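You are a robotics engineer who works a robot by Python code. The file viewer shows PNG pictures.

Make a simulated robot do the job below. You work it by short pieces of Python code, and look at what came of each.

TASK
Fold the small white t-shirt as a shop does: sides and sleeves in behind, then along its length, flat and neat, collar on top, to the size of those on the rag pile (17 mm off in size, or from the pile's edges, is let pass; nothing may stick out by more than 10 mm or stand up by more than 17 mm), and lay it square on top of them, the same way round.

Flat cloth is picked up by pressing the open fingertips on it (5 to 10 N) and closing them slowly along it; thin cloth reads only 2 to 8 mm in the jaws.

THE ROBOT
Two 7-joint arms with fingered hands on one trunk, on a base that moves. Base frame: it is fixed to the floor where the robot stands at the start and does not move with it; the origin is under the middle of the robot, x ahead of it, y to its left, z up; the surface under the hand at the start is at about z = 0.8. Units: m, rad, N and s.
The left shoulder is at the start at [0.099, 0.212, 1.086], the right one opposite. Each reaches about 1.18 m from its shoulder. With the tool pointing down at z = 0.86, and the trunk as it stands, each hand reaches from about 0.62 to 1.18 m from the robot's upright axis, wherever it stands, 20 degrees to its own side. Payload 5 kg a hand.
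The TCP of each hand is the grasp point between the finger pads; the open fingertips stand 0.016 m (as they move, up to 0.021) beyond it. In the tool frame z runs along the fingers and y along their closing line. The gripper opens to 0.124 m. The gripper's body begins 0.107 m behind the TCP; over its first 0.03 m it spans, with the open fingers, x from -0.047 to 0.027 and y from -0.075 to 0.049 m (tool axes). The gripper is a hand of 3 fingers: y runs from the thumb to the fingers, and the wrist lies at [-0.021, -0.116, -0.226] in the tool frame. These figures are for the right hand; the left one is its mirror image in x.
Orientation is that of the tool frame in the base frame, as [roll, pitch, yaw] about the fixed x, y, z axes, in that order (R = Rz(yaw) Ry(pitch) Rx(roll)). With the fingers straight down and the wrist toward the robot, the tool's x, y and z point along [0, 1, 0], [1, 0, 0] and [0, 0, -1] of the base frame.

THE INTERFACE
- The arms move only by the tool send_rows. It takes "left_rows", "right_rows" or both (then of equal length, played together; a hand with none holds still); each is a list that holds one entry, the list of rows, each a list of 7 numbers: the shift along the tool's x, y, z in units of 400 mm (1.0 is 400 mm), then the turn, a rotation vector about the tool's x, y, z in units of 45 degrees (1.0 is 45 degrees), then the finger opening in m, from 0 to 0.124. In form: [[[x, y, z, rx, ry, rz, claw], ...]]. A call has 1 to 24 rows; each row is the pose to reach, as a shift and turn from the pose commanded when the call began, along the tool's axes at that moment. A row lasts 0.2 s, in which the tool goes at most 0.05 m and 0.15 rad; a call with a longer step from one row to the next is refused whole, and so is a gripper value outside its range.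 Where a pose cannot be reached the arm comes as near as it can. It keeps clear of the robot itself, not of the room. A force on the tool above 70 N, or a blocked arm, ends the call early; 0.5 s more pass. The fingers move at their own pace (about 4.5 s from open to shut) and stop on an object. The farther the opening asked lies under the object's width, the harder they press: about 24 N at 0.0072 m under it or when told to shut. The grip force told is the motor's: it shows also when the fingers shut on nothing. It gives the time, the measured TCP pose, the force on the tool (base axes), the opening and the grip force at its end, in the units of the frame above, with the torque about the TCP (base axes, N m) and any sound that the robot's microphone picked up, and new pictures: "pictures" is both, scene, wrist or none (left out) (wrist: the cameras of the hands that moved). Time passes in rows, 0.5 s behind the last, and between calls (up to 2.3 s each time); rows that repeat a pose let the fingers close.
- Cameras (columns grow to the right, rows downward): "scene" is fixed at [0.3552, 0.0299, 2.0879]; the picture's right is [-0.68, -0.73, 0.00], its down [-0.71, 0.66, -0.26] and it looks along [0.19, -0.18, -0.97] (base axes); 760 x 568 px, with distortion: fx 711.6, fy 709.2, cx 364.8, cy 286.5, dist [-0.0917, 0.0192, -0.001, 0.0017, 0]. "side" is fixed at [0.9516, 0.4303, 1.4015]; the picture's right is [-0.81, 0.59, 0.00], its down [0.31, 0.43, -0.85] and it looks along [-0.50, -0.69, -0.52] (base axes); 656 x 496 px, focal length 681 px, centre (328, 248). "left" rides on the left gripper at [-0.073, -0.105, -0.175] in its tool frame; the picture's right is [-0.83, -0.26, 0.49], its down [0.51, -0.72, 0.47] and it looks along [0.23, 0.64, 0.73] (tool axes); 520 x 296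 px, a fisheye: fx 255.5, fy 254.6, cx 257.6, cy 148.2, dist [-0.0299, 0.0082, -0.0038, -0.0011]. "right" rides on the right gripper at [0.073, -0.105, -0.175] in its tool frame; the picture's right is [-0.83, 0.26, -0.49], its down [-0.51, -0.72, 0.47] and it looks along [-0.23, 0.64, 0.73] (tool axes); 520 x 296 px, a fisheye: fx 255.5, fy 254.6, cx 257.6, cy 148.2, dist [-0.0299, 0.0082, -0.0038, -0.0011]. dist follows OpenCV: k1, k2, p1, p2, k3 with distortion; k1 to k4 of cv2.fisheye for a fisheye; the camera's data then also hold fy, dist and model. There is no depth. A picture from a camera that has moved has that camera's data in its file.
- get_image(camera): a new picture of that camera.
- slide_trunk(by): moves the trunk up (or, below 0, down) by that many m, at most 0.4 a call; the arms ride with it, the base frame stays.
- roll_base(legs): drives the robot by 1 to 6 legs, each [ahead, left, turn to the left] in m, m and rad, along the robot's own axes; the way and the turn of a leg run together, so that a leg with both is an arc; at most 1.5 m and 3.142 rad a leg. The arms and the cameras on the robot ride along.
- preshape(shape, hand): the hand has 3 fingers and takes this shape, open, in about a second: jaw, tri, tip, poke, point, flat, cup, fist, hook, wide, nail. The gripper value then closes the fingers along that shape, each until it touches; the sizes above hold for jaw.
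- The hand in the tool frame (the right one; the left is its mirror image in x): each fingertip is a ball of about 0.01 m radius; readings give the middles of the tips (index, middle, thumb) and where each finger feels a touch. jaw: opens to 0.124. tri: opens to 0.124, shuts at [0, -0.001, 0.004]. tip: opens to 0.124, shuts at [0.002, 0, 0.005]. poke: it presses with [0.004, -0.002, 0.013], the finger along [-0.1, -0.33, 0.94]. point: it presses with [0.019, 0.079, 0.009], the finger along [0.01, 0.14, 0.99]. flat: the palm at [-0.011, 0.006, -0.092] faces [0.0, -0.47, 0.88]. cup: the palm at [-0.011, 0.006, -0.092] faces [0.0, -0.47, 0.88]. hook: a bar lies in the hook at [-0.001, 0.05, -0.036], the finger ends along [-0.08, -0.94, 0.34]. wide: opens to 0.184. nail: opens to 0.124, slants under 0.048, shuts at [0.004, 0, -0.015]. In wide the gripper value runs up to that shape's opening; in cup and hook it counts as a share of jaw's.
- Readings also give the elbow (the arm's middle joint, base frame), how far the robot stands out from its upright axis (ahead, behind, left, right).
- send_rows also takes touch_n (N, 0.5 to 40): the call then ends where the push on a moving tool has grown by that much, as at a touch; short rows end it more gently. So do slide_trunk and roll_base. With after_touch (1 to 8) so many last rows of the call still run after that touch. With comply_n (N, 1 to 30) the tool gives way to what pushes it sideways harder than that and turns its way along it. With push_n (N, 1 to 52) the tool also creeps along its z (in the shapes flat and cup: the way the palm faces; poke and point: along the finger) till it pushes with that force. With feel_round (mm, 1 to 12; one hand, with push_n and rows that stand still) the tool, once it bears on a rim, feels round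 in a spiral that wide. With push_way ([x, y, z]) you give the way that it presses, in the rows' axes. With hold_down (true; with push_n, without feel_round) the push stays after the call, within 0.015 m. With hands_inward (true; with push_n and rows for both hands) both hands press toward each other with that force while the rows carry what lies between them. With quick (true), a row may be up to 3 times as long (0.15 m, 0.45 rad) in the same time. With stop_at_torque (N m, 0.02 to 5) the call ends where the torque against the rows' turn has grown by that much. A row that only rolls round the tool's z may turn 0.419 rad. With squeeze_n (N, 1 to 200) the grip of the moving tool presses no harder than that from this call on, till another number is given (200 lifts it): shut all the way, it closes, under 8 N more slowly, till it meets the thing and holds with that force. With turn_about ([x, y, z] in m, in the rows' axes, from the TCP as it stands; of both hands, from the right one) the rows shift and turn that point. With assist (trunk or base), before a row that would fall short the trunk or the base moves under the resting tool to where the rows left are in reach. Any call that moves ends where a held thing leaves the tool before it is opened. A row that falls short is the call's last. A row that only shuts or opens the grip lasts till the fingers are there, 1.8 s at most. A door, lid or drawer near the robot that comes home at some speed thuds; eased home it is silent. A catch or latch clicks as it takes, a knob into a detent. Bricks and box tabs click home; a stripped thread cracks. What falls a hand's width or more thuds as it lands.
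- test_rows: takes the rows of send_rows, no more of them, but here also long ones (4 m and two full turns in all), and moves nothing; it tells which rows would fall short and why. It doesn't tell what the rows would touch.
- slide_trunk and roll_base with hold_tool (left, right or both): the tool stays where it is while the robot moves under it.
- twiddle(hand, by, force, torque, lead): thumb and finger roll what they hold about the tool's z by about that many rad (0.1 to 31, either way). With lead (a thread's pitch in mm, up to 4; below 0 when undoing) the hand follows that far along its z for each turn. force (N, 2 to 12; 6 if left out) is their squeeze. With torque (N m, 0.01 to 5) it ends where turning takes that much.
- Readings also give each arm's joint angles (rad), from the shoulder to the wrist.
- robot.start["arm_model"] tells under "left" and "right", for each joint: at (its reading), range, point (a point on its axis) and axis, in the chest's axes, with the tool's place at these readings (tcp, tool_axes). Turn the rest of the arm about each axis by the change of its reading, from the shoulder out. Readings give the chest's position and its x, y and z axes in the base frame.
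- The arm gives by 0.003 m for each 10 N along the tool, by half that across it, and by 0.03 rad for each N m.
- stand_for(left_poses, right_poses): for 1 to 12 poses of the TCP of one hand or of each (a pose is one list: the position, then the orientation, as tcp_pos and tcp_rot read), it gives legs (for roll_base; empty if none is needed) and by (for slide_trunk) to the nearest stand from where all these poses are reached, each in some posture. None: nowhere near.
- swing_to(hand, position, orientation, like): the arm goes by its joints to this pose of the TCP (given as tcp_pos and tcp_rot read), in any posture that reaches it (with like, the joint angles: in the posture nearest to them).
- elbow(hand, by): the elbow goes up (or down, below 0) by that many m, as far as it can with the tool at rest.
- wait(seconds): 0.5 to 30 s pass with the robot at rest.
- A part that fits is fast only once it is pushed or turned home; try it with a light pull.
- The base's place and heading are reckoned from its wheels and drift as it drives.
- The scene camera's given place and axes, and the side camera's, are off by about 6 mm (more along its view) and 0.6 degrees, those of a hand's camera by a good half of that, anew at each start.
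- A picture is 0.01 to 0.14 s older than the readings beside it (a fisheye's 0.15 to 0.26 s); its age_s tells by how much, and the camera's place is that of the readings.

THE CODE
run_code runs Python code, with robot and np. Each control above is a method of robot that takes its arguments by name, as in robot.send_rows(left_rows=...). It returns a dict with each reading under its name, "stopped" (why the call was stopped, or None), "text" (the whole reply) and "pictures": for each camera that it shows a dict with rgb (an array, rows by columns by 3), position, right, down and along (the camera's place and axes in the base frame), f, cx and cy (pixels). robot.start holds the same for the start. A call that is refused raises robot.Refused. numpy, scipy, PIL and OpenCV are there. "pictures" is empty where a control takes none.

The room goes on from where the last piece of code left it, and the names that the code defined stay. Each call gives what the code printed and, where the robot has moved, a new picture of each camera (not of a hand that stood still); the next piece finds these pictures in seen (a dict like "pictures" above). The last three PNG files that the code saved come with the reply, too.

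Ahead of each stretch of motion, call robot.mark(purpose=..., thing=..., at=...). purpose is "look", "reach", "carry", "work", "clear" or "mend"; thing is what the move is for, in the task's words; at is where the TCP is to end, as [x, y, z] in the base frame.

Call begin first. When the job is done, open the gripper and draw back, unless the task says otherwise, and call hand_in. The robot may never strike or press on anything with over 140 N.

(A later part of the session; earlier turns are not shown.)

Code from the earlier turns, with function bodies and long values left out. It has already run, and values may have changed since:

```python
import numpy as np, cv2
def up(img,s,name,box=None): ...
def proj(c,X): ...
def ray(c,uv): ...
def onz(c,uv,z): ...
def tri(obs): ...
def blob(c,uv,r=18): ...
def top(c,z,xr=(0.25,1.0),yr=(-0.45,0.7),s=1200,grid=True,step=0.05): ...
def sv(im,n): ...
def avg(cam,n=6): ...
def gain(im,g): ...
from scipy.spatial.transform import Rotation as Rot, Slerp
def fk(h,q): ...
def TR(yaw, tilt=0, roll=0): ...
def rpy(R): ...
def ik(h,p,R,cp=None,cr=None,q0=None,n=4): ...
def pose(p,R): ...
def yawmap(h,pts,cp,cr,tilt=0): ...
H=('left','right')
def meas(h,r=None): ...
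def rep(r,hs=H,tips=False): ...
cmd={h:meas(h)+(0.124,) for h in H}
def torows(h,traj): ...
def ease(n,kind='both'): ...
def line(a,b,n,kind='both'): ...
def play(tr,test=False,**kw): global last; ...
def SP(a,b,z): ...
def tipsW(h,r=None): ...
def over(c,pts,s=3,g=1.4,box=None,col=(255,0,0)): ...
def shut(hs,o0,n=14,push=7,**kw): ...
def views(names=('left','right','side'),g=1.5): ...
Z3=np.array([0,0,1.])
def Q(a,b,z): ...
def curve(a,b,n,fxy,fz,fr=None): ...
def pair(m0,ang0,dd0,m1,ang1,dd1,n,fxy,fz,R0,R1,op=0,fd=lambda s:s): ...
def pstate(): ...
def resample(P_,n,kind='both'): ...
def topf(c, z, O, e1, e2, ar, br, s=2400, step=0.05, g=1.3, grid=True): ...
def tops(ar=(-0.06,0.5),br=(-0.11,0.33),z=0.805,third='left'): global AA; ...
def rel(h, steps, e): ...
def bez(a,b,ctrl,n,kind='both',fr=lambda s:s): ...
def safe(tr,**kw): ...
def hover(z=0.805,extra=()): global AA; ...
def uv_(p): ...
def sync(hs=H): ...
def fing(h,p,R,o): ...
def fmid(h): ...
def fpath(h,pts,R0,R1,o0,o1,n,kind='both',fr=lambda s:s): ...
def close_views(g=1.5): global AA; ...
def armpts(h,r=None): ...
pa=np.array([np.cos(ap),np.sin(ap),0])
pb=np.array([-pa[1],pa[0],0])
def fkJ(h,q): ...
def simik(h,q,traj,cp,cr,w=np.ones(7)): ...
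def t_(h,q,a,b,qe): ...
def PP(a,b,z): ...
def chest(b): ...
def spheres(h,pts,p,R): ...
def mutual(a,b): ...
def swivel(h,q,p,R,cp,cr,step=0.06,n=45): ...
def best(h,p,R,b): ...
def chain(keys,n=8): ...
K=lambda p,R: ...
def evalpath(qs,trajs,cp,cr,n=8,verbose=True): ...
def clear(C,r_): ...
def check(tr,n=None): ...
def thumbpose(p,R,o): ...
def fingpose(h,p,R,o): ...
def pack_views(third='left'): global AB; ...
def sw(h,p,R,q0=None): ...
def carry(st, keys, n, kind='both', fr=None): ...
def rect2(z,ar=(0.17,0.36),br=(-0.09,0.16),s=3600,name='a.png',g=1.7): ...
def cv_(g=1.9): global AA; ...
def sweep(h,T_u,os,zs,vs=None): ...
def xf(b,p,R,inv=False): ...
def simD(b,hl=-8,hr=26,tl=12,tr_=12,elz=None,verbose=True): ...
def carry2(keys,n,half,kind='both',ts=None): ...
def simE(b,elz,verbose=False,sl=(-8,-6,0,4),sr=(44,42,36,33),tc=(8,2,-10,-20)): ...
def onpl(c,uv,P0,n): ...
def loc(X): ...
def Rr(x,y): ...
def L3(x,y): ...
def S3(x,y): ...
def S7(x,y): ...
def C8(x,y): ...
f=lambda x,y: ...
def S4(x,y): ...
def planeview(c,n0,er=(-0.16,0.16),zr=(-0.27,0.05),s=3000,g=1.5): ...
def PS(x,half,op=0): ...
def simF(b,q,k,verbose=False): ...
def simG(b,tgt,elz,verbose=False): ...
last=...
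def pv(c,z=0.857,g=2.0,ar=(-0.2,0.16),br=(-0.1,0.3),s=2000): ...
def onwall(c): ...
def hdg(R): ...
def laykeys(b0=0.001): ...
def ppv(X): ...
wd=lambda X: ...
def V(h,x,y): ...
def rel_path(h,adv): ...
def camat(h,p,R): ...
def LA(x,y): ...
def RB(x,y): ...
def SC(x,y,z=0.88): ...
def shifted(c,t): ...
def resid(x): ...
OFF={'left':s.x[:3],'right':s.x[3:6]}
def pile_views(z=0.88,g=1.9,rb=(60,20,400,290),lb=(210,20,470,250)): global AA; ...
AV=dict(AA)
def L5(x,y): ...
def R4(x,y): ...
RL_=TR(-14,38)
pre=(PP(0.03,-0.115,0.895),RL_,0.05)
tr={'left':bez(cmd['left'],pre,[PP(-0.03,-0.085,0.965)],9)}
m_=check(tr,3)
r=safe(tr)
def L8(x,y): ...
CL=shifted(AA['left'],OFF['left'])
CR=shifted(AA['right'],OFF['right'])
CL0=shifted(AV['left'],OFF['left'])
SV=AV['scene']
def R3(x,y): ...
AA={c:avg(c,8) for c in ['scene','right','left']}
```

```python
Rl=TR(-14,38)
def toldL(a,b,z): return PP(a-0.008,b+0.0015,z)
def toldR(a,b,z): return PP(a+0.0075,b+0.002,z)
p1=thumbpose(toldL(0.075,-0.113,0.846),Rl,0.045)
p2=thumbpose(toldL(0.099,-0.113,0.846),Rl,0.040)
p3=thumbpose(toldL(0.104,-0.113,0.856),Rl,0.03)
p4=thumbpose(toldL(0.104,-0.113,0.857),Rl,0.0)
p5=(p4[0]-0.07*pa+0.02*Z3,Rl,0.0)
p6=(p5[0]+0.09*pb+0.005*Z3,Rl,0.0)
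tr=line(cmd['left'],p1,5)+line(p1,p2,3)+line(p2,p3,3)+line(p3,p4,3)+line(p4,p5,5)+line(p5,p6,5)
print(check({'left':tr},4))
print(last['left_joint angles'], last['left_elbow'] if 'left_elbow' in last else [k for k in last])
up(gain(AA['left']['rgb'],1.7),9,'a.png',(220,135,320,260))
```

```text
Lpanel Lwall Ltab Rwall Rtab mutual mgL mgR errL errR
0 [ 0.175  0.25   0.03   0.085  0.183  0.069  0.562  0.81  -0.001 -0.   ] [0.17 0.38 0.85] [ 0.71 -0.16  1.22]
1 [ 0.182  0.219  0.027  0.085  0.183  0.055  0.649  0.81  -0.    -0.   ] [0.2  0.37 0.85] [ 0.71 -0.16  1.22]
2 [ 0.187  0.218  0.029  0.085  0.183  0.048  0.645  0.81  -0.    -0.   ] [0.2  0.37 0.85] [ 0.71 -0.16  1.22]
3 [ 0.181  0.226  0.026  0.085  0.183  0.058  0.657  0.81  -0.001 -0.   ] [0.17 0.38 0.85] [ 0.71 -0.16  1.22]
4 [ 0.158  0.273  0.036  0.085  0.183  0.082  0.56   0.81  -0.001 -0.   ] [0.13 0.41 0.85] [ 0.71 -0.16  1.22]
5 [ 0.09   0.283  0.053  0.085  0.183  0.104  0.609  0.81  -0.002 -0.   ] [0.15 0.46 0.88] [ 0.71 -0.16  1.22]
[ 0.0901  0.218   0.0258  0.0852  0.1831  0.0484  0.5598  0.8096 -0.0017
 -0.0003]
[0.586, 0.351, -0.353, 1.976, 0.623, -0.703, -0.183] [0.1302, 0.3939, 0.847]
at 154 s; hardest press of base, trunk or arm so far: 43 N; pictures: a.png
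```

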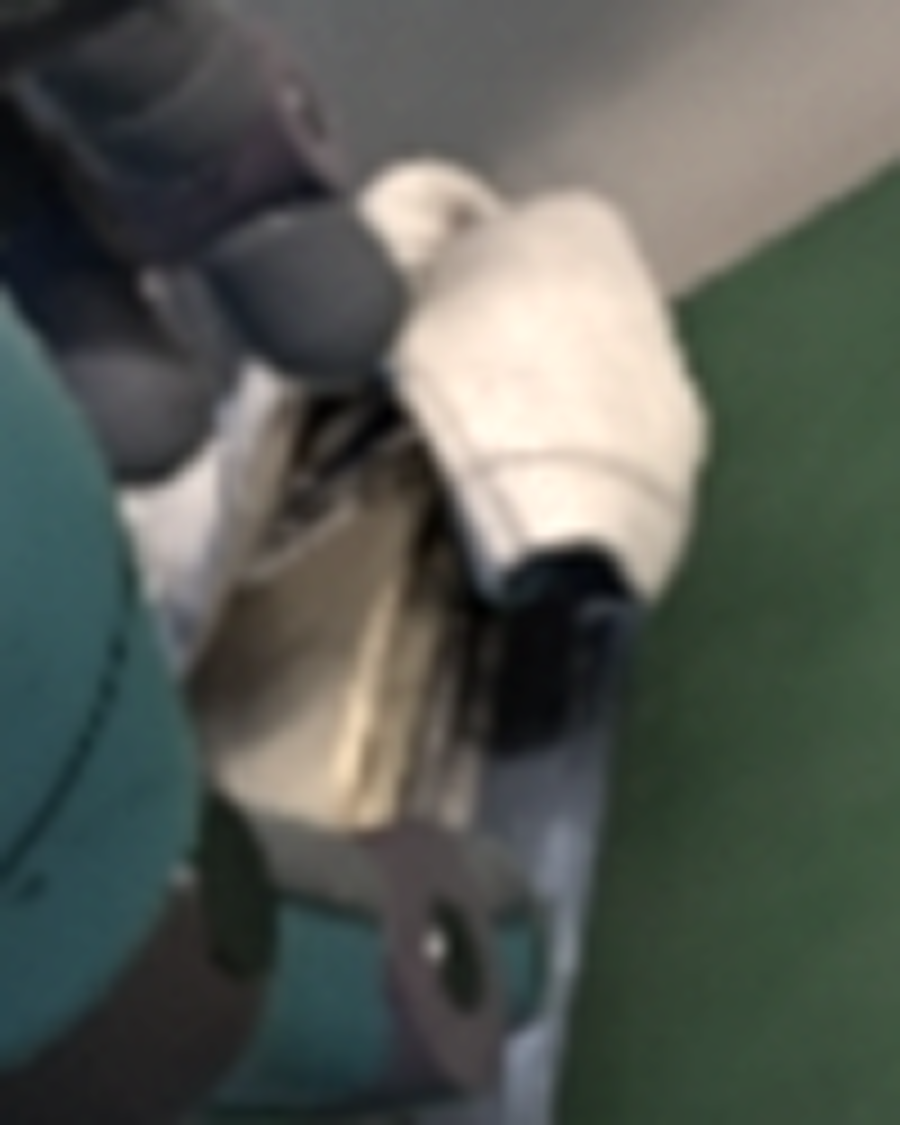

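```python
robot.mark(purpose='mend',thing='small white t-shirt',at=list(map(float,p4[0])))
last=robot.preshape(shape='tip',hand='left')
rep(last,tips=True)
cmd['left']=(cmd['left'][0],cmd['left'][1],0.124)
print([ppv(x) for x in tipsW('left')])
print(last['text'][:1500])
```

```text
t 155.0 stopped None
  left [0.7618 0.2844 0.895 ] yaw -14.3 z [ 0.598 -0.147 -0.788] F [-0.2, 1.0, 1.0] op 0.1207 gf 0.1 [[0.0003, 0.0701, 0.0027], [0.0135, -0.0043, -0.0539], [0.0004, -0.0708, 0.0028]]
  right [0.9481 0.335  0.8914] yaw 69.9 z [ 0.027  0.064 -0.998] F [-0.7, -0.1, 1.7] op 0.0861 gf 0.2 [[0.0087, 0.0518, 0.0053], [-0.0162, 0.0522, 0.0045], [0.0007, -0.0548, 0.005]]
   {'hardest press of base, trunk or arm so far': '43 N'}
[array([ 0.0865, -0.1087,  0.9361]), array([-0.0079, -0.1044,  0.9349]), array([-0.024 , -0.1188,  0.8492])]
t: 155.0
left_tcp_pos: [0.7618, 0.2844, 0.895]
left_tcp_rot: [2.478, -0.004, 1.324]
left_force: [-0.2, 1.0, 1.0]
left_torque: [-0.04, 0.15, -0.12]
left_opening: 0.1207
left_finger_force: 0.1
left_shape: tip
left_fingertips: [[0.0003, 0.0701, 0.0027], [0.0135, -0.0043, -0.0539], [0.0004, -0.0708, 0.0028]]
left_joint angles: [0.586, 0.351, -0.353, 1.976, 0.625, -0.703, -0.183]
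left_elbow: [0.1302, 0.3939, 0.847]
right_tcp_pos: [0.9481, 0.335, 0.8914]
right_tcp_rot: [3.072, 0.003, 2.79]
right_force: [-0.7, -0.1, 1.7]
right_torque: [-0.06, 0.01, -0.02]
right_opening: 0.0861
right_finger_force: 0.2
right_shape: jaw
right_fingertips: [[0.0087, 0.0518, 0.0053], [-0.0162, 0.0522, 0.0045], [0.0007, -0.0548, 0.005]]
right_joint angles: [1.836, 0.412, -1.742, 1.154, 1.642, -0.606, -0.145]
right_elbow: [0.7089, -0.167, 1.2199]
trunk travel left (down, up): [-0.476, 0.088]
robot x, y, heading: [0.1006, -0.0097, 0.382]
stands out: [0.99, 0.26, 0.45, 0.46]
chest position: [0.1381, 0.005, 1.2936]
chest axes: [[0.8563, 0.3414, -0.3876], [-0.3704, 0.9289, 0.0], [0.36, 0.1436, 0.9218]]
hardest press of base, trunk or arm so far: 43 N
at 155 s; hardest press of base, trunk or arm so far: 43 N; pictures: scene, left, side
```

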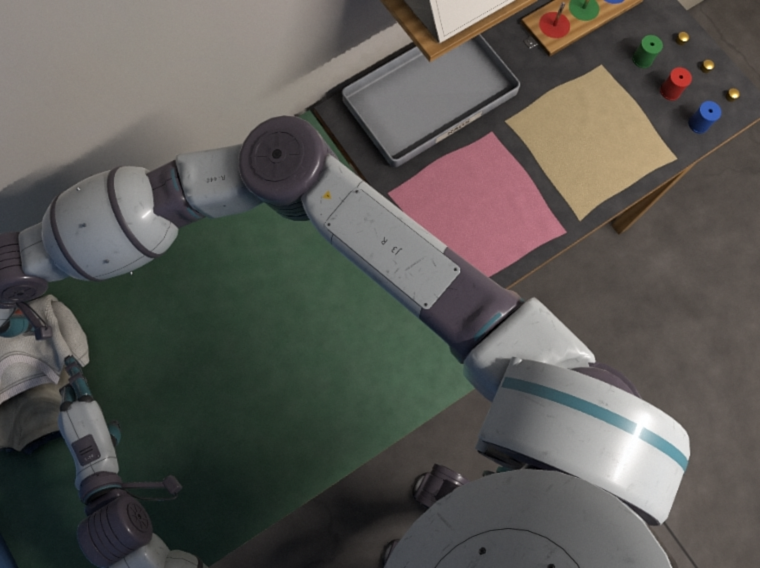

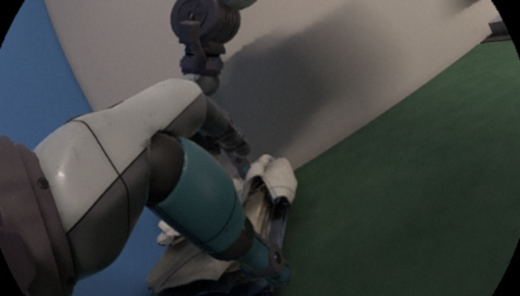

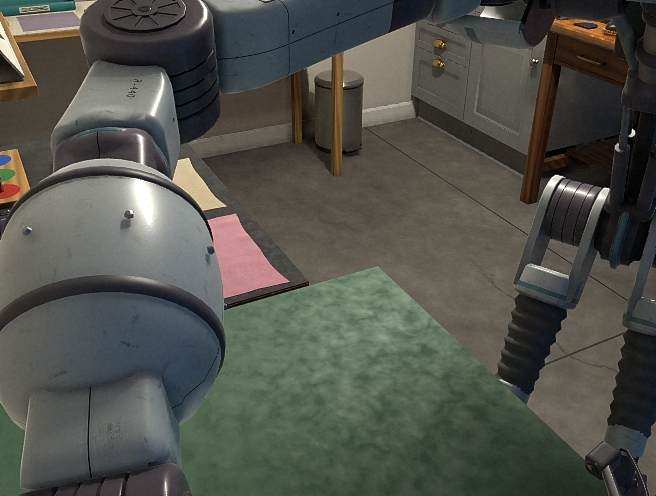

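```python
def TR2(yaw,tilt,rho):
    R0=np.array([[0,1,0],[1,0,0],[0,0,-1.]]).T
    return Rot.from_euler('z',yaw,degrees=True).as_matrix()@Rot.from_euler('x',rho,degrees=True).as_matrix()@Rot.from_euler('y',-tilt,degrees=True).as_matrix()@R0
Rl=TR2(-17,38,14)
p1=thumbpose(toldL(0.072,-0.113,0.847),Rl,0.055)
p2=thumbpose(toldL(0.099,-0.113,0.847),Rl,0.05)
p3=thumbpose(toldL(0.104,-0.113,0.856),Rl,0.035)
p4=thumbpose(toldL(0.104,-0.113,0.857),Rl,0.0)
p5=(p4[0]-0.07*pa+0.02*Z3,Rl,0.0)
p6=(p5[0]+0.09*pb+0.005*Z3,TR2(-8,38,0),0.0)
t1=line(cmd['left'],p1,13)
t1=[(p,R,max(0.055,0.124-0.0058*(i+1))) for i,(p,R,o) in enumerate(t1)]
tr=t1+line(p1,p2,3)+line(p2,p3,3)+line(p3,p4,3)+line(p4,p5,5)+line(p5,p6,5)
print(check({'left':tr},4))
for p,R,o in t1+[p2,p3,p4]:
    print(ppv(p+R@np.array([0,-(o/2+0.0095),0.003])),ppv(p+R@np.array([0,(o/2+0.0095),0.003])))
```

```text
Lpanel Lwall Ltab Rwall Rtab mutual mgL mgR errL errR
0 [ 0.175  0.285  0.046  0.085  0.183  0.084  0.543  0.81  -0.    -0.   ] [0.14 0.39 0.85] [ 0.71 -0.16  1.22]
1 [ 0.18   0.263  0.038  0.085  0.183  0.071  0.583  0.81  -0.    -0.   ] [0.16 0.39 0.85] [ 0.71 -0.16  1.22]
2 [ 0.185  0.245  0.033  0.085  0.183  0.064  0.635  0.81  -0.    -0.   ] [0.18 0.39 0.85] [ 0.71 -0.16  1.22]
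3 [ 0.19   0.217  0.033  0.085  0.183  0.052  0.673  0.81  -0.    -0.   ] [0.2  0.38 0.85] [ 0.71 -0.16  1.22]
4 [ 0.192  0.218  0.033  0.085  0.183  0.048  0.673  0.81  -0.    -0.   ] [0.2  0.38 0.85] [ 0.71 -0.16  1.22]
5 [ 0.183  0.227  0.029  0.085  0.183  0.058  0.641  0.81  -0.001 -0.   ] [0.16 0.4  0.85] [ 0.71 -0.16  1.22]
6 [ 0.166  0.274  0.04   0.085  0.183  0.082  0.537  0.81  -0.001 -0.   ] [0.13 0.41 0.86] [ 0.71 -0.16  1.22]
7 [ 0.12   0.283  0.051  0.085  0.183  0.099  0.579  0.81  -0.001 -0.   ] [0.15 0.42 0.86] [ 0.71 -0.16  1.22]
[ 0.12    0.2173  0.0294  0.0852  0.1831  0.0482  0.5367  0.8096 -0.0013
 -0.0003]
[-0.0191 -0.1195  0.8493] [ 0.0886 -0.1102  0.9338]
[-0.0131 -0.1186  0.8496] [ 0.0902 -0.1112  0.9305]
[-0.0063 -0.1176  0.8496] [ 0.0925 -0.1123  0.927 ]
[ 0.0011 -0.1166  0.8495] [ 0.0954 -0.1135  0.9232]
[ 0.0089 -0.1156  0.8492] [ 0.0988 -0.1146  0.9192]
[ 0.0169 -0.1147  0.8488] [ 0.1024 -0.1157  0.9152]
[ 0.0251 -0.1139  0.8484] [ 0.106  -0.1167  0.911 ]
[ 0.0331 -0.1132  0.8481] [ 0.1096 -0.1176  0.9069]
[ 0.041  -0.1126  0.8478] [ 0.1129 -0.1183  0.9029]
[ 0.0484 -0.1122  0.8477] [ 0.1158 -0.1189  0.8991]
[ 0.0553 -0.1119  0.8478] [ 0.1181 -0.1193  0.8955]
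[ 0.0611 -0.1118  0.848 ] [ 0.1199 -0.1195  0.8924]
[ 0.064  -0.1115  0.847 ] [ 0.1228 -0.1199  0.8912]
[ 0.091  -0.1115  0.847 ] [ 0.1458 -0.1193  0.8882]
[ 0.096  -0.1115  0.856 ] [ 0.1389 -0.1176  0.8883]
[ 0.096  -0.1115  0.857 ] [ 0.1111 -0.1136  0.8684]
at 155 s; hardest press of base, trunk or arm so far: 43 N; pictures: none, as the robot has not moved
```

```python
r=safe({'left':t1})
rep(r,tips=True); print([ppv(x) for x in tipsW('left')])
AA={c:avg(c,8) for c in ['scene','right','left']}
up(gain(AA['left']['rgb'],1.7),7,'a.png',(190,110,350,260))
up(gain(AA['right']['rgb'],1.9),5,'b.png',(20,150,260,296))
sv(pv(AA['scene'],0.87,g=1.4,ar=(-0.02,0.2),br=(0.0,0.27),s=4000),'c.png')
```

```text
t 158.1 stopped None
  left [0.8193 0.2621 0.8715] yaw -28.1 z [ 0.65 -0.   -0.76] F [-0.4, 0.9, 1.1] op 0.0543 gf 0.1 [[-0.0009, 0.035, 0.0048], [0.0127, -0.0052, -0.0575], [0.0, -0.0378, 0.0036]]
  right [0.9481 0.3349 0.8915] yaw 69.9 z [ 0.027  0.064 -0.998] F [-0.3, -0.6, 0.9] op 0.0861 gf 0.3 [[0.0087, 0.0518, 0.0053], [-0.0162, 0.0522, 0.0045], [0.0007, -0.0548, 0.005]]
   {"left joints allow a turn about the tool's z of": [4.712, -3.316], 'hardest press of base, trunk or arm so far': '43 N'}
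[array([ 0.1221, -0.1199,  0.8887]), array([ 0.0517, -0.1155,  0.9152]), array([ 0.0638, -0.1107,  0.846 ])]
at 158 s; hardest press of base, trunk or arm so far: 43 N; pictures: scene, left, side, a.png, b.png, c.png
```

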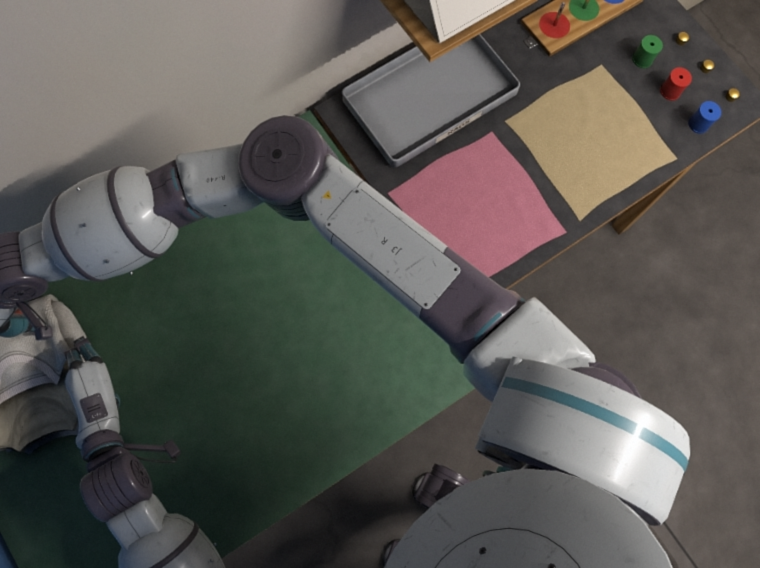

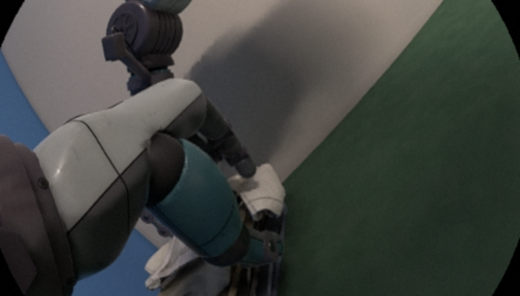

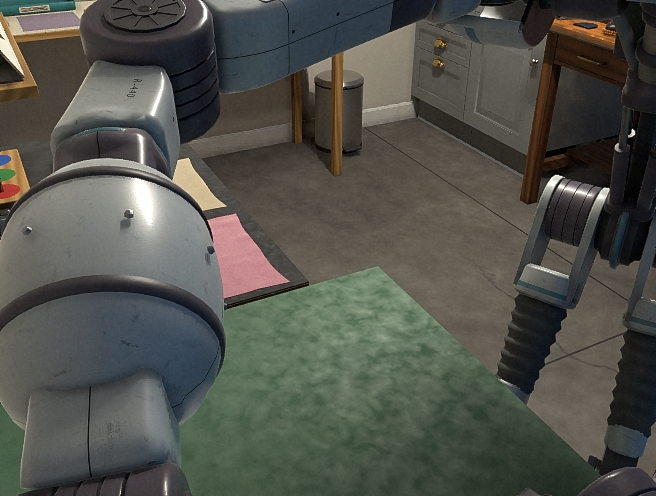

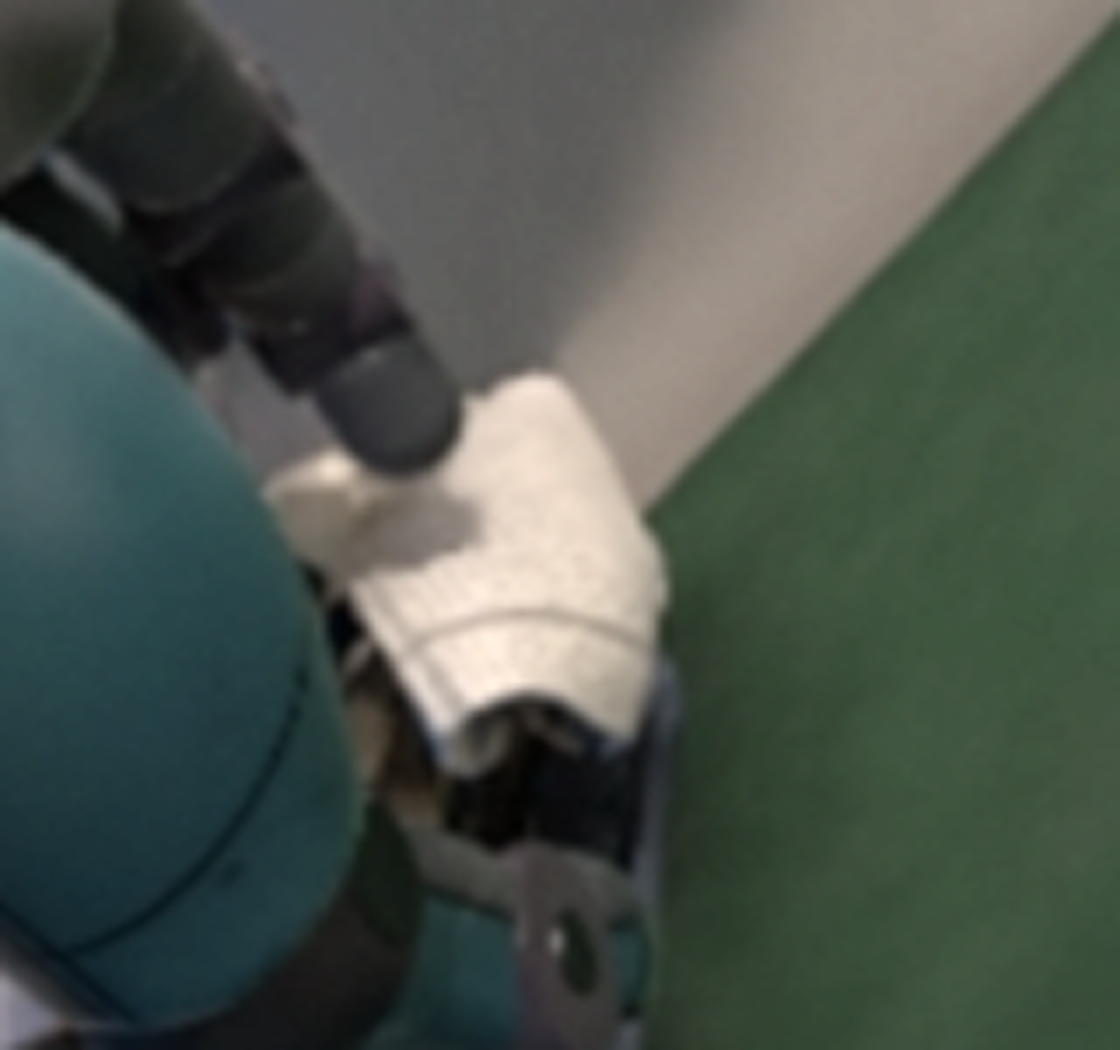

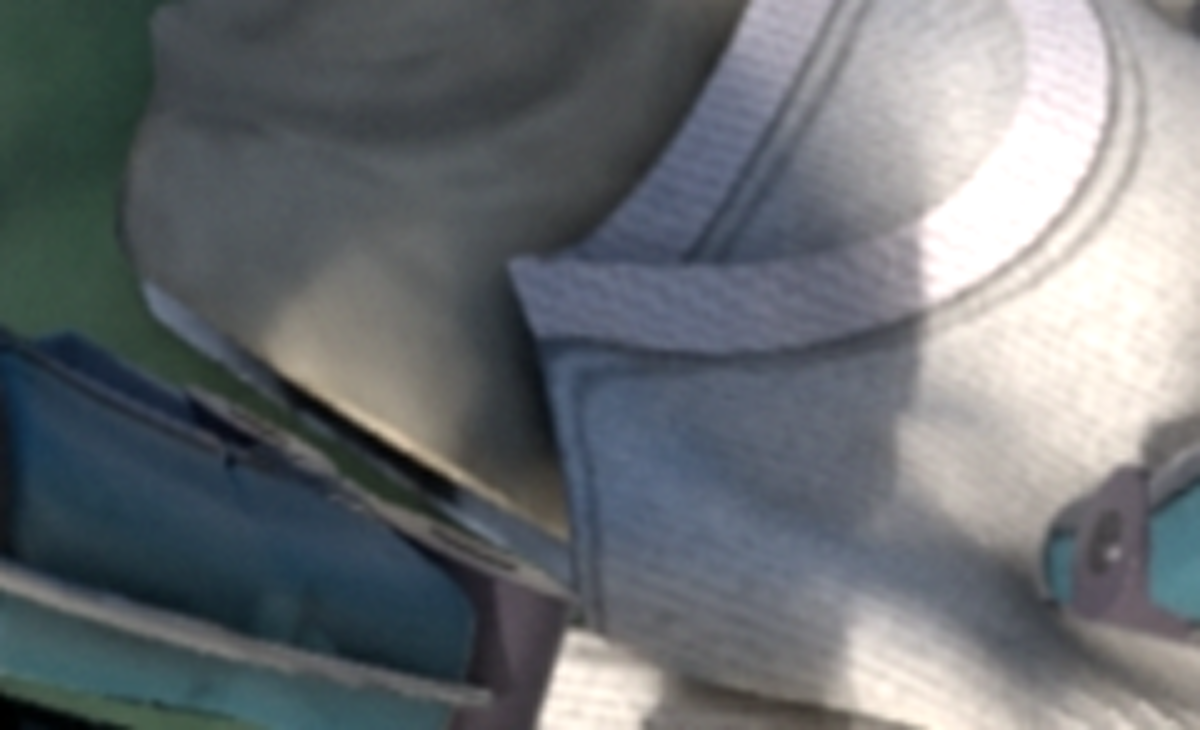

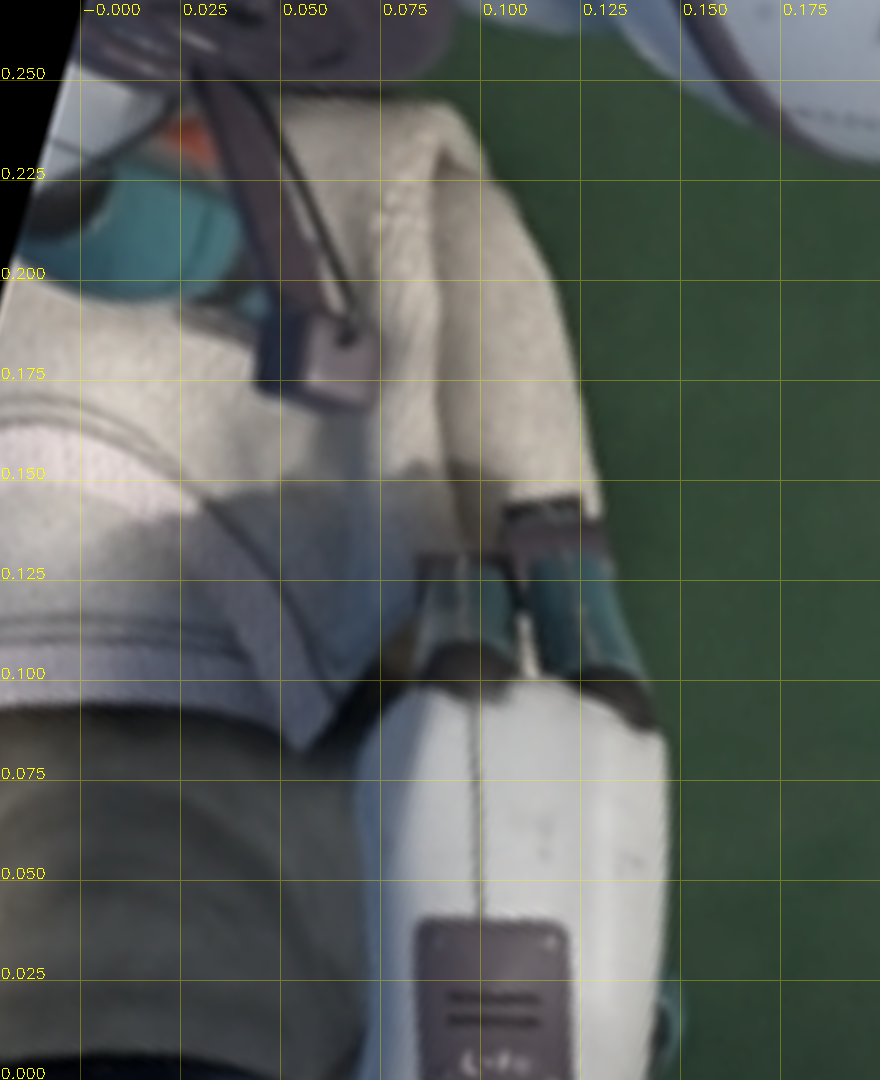

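```python
c0=camat('left',np.array([0.7618,0.2844,0.895]),Rot.from_euler('xyz',[2.478,-0.004,1.324]).as_matrix())
c1=AA['left']
for n,u0,u1 in [('top',(281.7,195.6),(265.2,208.8)),('corner',(274,200.6),(253.8,218.8)),('leg',(291.2,201.5),(278.1,215.9)),('stitch',(271.7,186.7),(248.1,202.1))]:
    X,e=tri([(c0,u0),(c1,u1)]); print(n,ppv(X),e)
T=tipsW('left')
pts=[T[0],T[2]]+[PP(a,-0.1115,z) for a,z in [(0.075,0.847),(0.091,0.847),(0.096,0.856)]]
sv(over(c1,pts,s=7,g=1.7,box=(190,110,350,270)),'a.png')
```

```text
top [ 0.1081 -0.107   0.8528] [array([ 0. , -0.2]), array([0. , 0.3])]
corner [ 0.086  -0.1043  0.8607] [array([0. , 0.3]), array([-0.1, -0.4])]
leg [ 0.0995 -0.1151  0.8435] [array([0. , 0.8]), array([-0.2, -0.9])]
stitch [ 0.0984 -0.1065  0.8719] [array([-0. ,  0.3]), array([-0. , -0.4])]
at 158 s; hardest press of base, trunk or arm so far: 43 N; pictures: a.png
```

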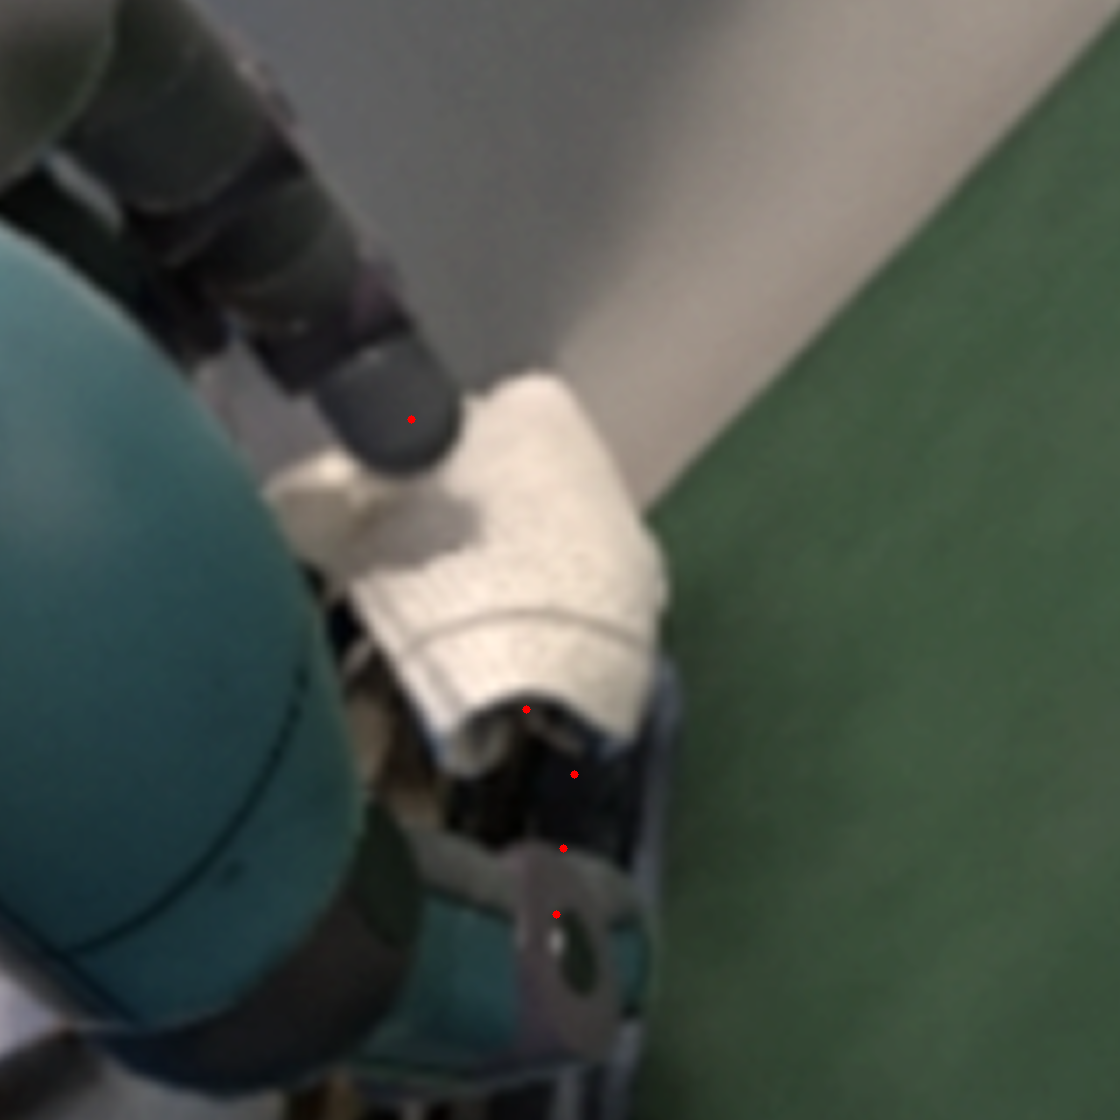

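```python
def thpath(pts,R_,n_each):
    # pts: list of (thumb centre, opening); piecewise linear
    out=[]
    for (P0,o0),(P1,o1),n in zip(pts[:-1],pts[1:],n_each):
        for i in range(1,n+1):
            s=i/n; out.append(thumbpose(P0+(P1-P0)*s,R_,o0+(o1-o0)*s))
    return out
T0=cmd['left'][0]+Rl@np.array([0,-(0.055/2+0.0095),0.003])
tr=thpath([(T0,0.055),(PP(0.090,-0.108,0.845),0.055),(PP(0.098,-0.110,0.858),0.04),(PP(0.098,-0.110,0.860),0.0)],Rl,[4,4,8])
tr+= [tr[-1]]*2
r=safe({'left':tr})
rep(r,tips=True); print([ppv(x) for x in tipsW('left')]); print({k:v for k,v in r.items() if 'touch' in k or 'feel' in k})
AA={c:avg(c,8) for c in ['scene','right','left']}
up(gain(AA['left']['rgb'],1.7),7,'a.png',(190,110,350,260))
up(gain(AA['right']['rgb'],1.9),5,'b.png',(20,150,260,296))
sv(pv(AA['scene'],0.87,g=1.4,ar=(-0.02,0.2),br=(0.0,0.27),s=4000),'c.png')
```

```text
t 162.2 stopped None
  left [0.8332 0.2622 0.8682] yaw -28.1 z [ 0.65 -0.   -0.76] F [0.1, 0.7, 1.2] op 0.0 gf 24.2 [[-0.0042, 0.0069, 0.0061], [0.0127, -0.0054, -0.0594], [0.0005, -0.0117, 0.0038]]
  right [0.9481 0.335  0.8913] yaw 69.9 z [ 0.027  0.064 -0.998] F [-0.5, 0.1, 1.0] op 0.0861 gf 1.2 [[0.0087, 0.0518, 0.0053], [-0.0162, 0.0522, 0.0045], [0.0007, -0.0548, 0.005]]
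   {'left_mean force': [0.06, 0.72, 1.27], 'right_mean force': [-0.49, -0.01, 1.22], "left joints allow a turn about the tool's z of": [2.443, -3.316], 'hardest press of base, trunk or arm so far': '43 N'}
[array([ 0.1139, -0.1147,  0.8667]), array([ 0.0634, -0.1112,  0.9132]), array([ 0.0976, -0.1085,  0.8584])]
{}
at 163 s; hardest press of base, trunk or arm so far: 43 N; pictures: scene, left, side, a.png, b.png, c.png
```

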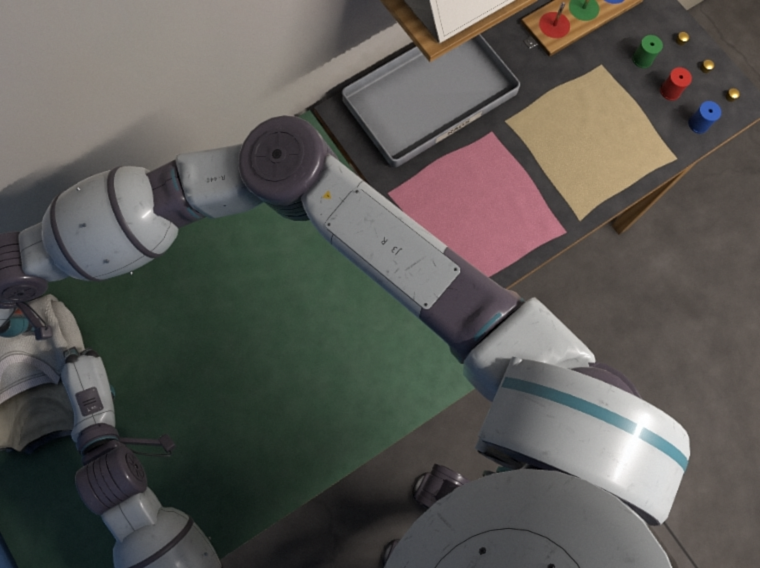

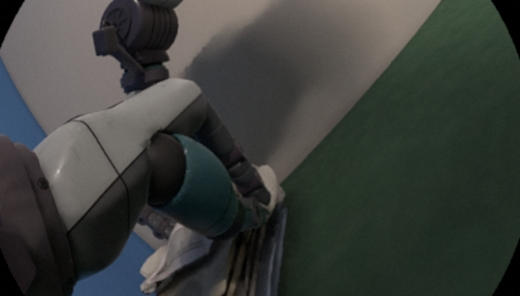

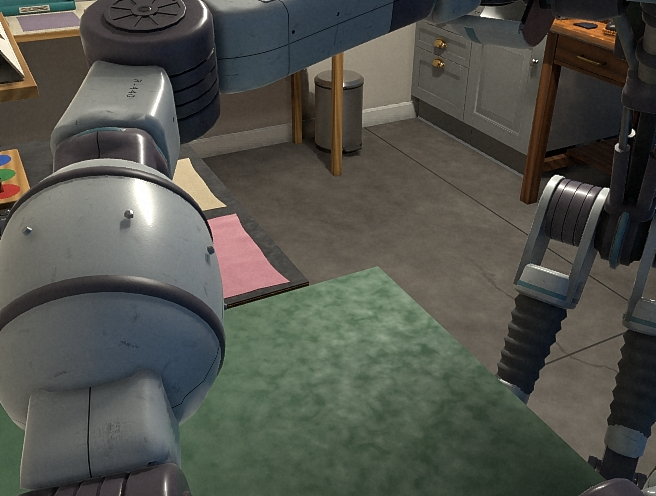

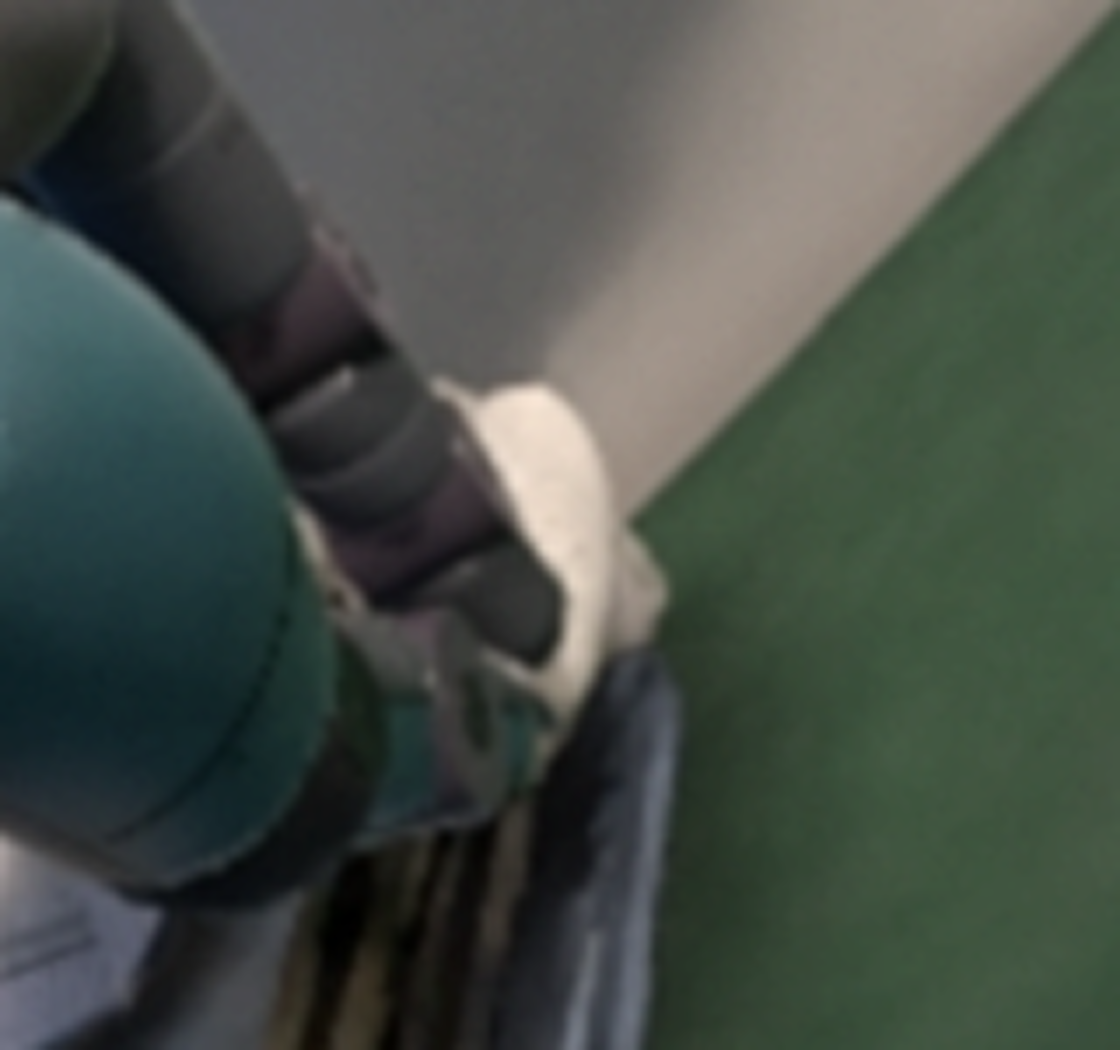

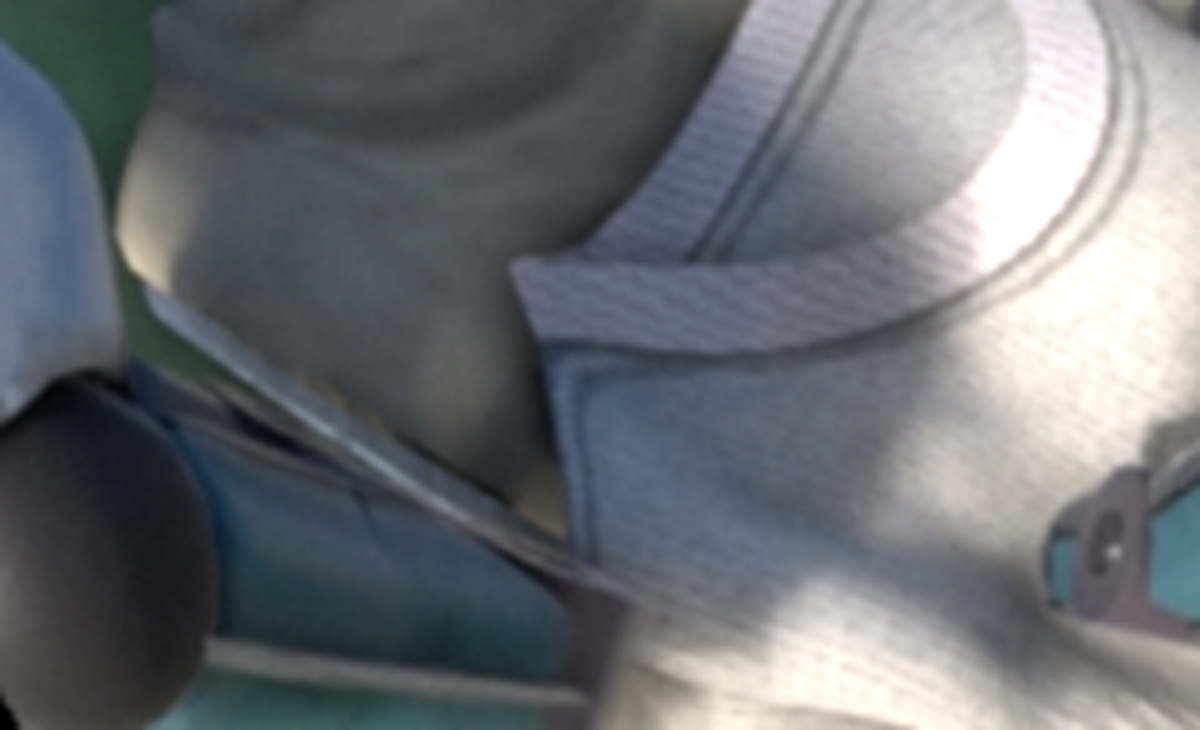

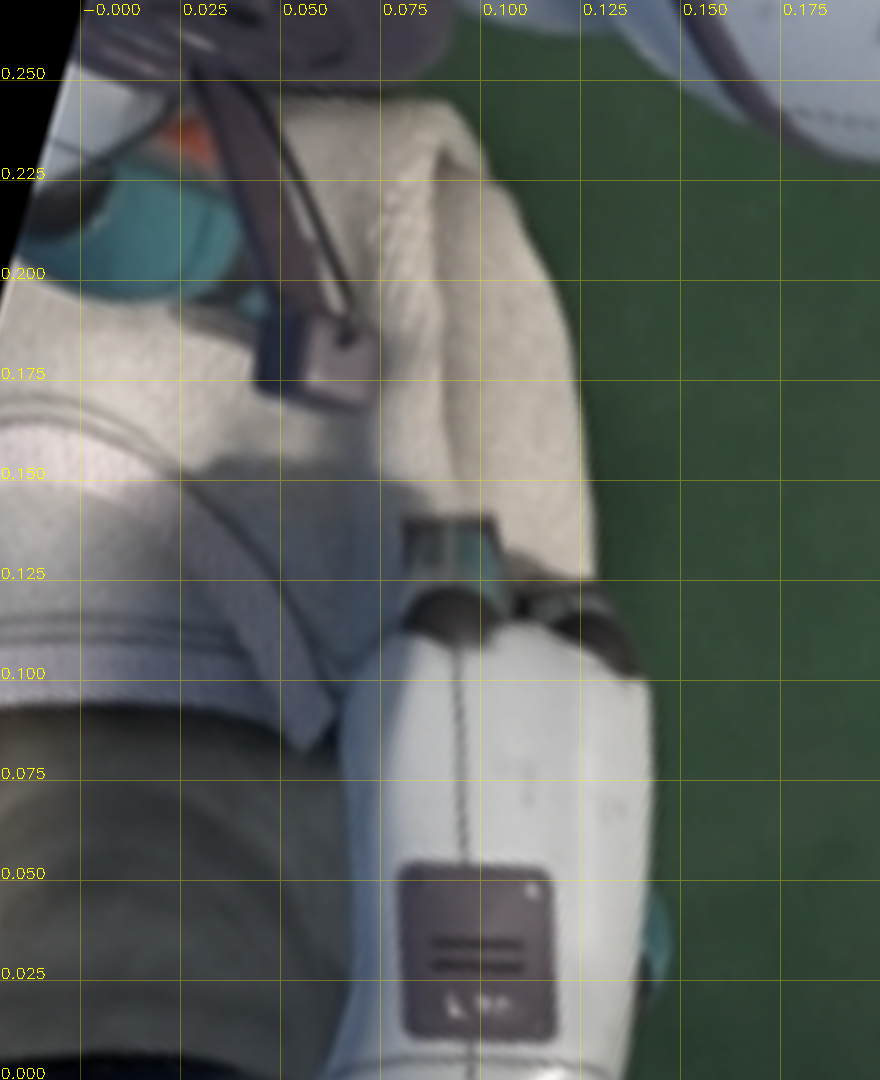

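```python
p=cmd['left']
q=(p[0]-0.045*pa+0.008*pb+0.016*Z3,TR2(-15,38,8),0.0)
robot.mark(purpose='mend',thing='small white t-shirt',at=list(map(float,q[0])))
r=safe({'left':line(p,q,9)})
rep(r,tips=True); print([ppv(x) for x in tipsW('left')])
AA={c:avg(c,8) for c in ['scene','right','left']}
up(gain(AA['left']['rgb'],1.7),5,'a.png',(120,110,350,290))
up(gain(AA['right']['rgb'],1.9),4,'b.png',(20,60,330,296))
sv(pv(AA['scene'],0.87,g=1.4,ar=(-0.07,0.2),br=(0.0,0.27),s=4000),'c.png')
```

```text
t 165.6 stopped None
  left [0.7934 0.2851 0.8834] yaw -21.9 z [ 0.626 -0.054 -0.778] F [2.5, 0.3, 0.6] op 0.0 gf 23.7 [[-0.0047, 0.0014, 0.0053], [0.0124, -0.0031, -0.0712], [0.0054, -0.0091, 0.0032]]
  right [0.9481 0.3351 0.8914] yaw 69.8 z [ 0.028  0.064 -0.998] F [-1.2, -0.2, 1.4] op 0.0861 gf 0.2 [[0.0087, 0.0518, 0.0053], [-0.0162, 0.0522, 0.0045], [0.0007, -0.0548, 0.005]]
   {"left joints allow a turn about the tool's z of": [4.887, -2.967], 'hardest press of base, trunk or arm so far': '43 N'}
[array([ 0.064 , -0.1068,  0.8795]), array([ 0.0127, -0.102 ,  0.9387]), array([ 0.0537, -0.0968,  0.8761])]
at 166 s; hardest press of base, trunk or arm so far: 43 N; pictures: scene, left, side, a.png, b.png, c.png
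```

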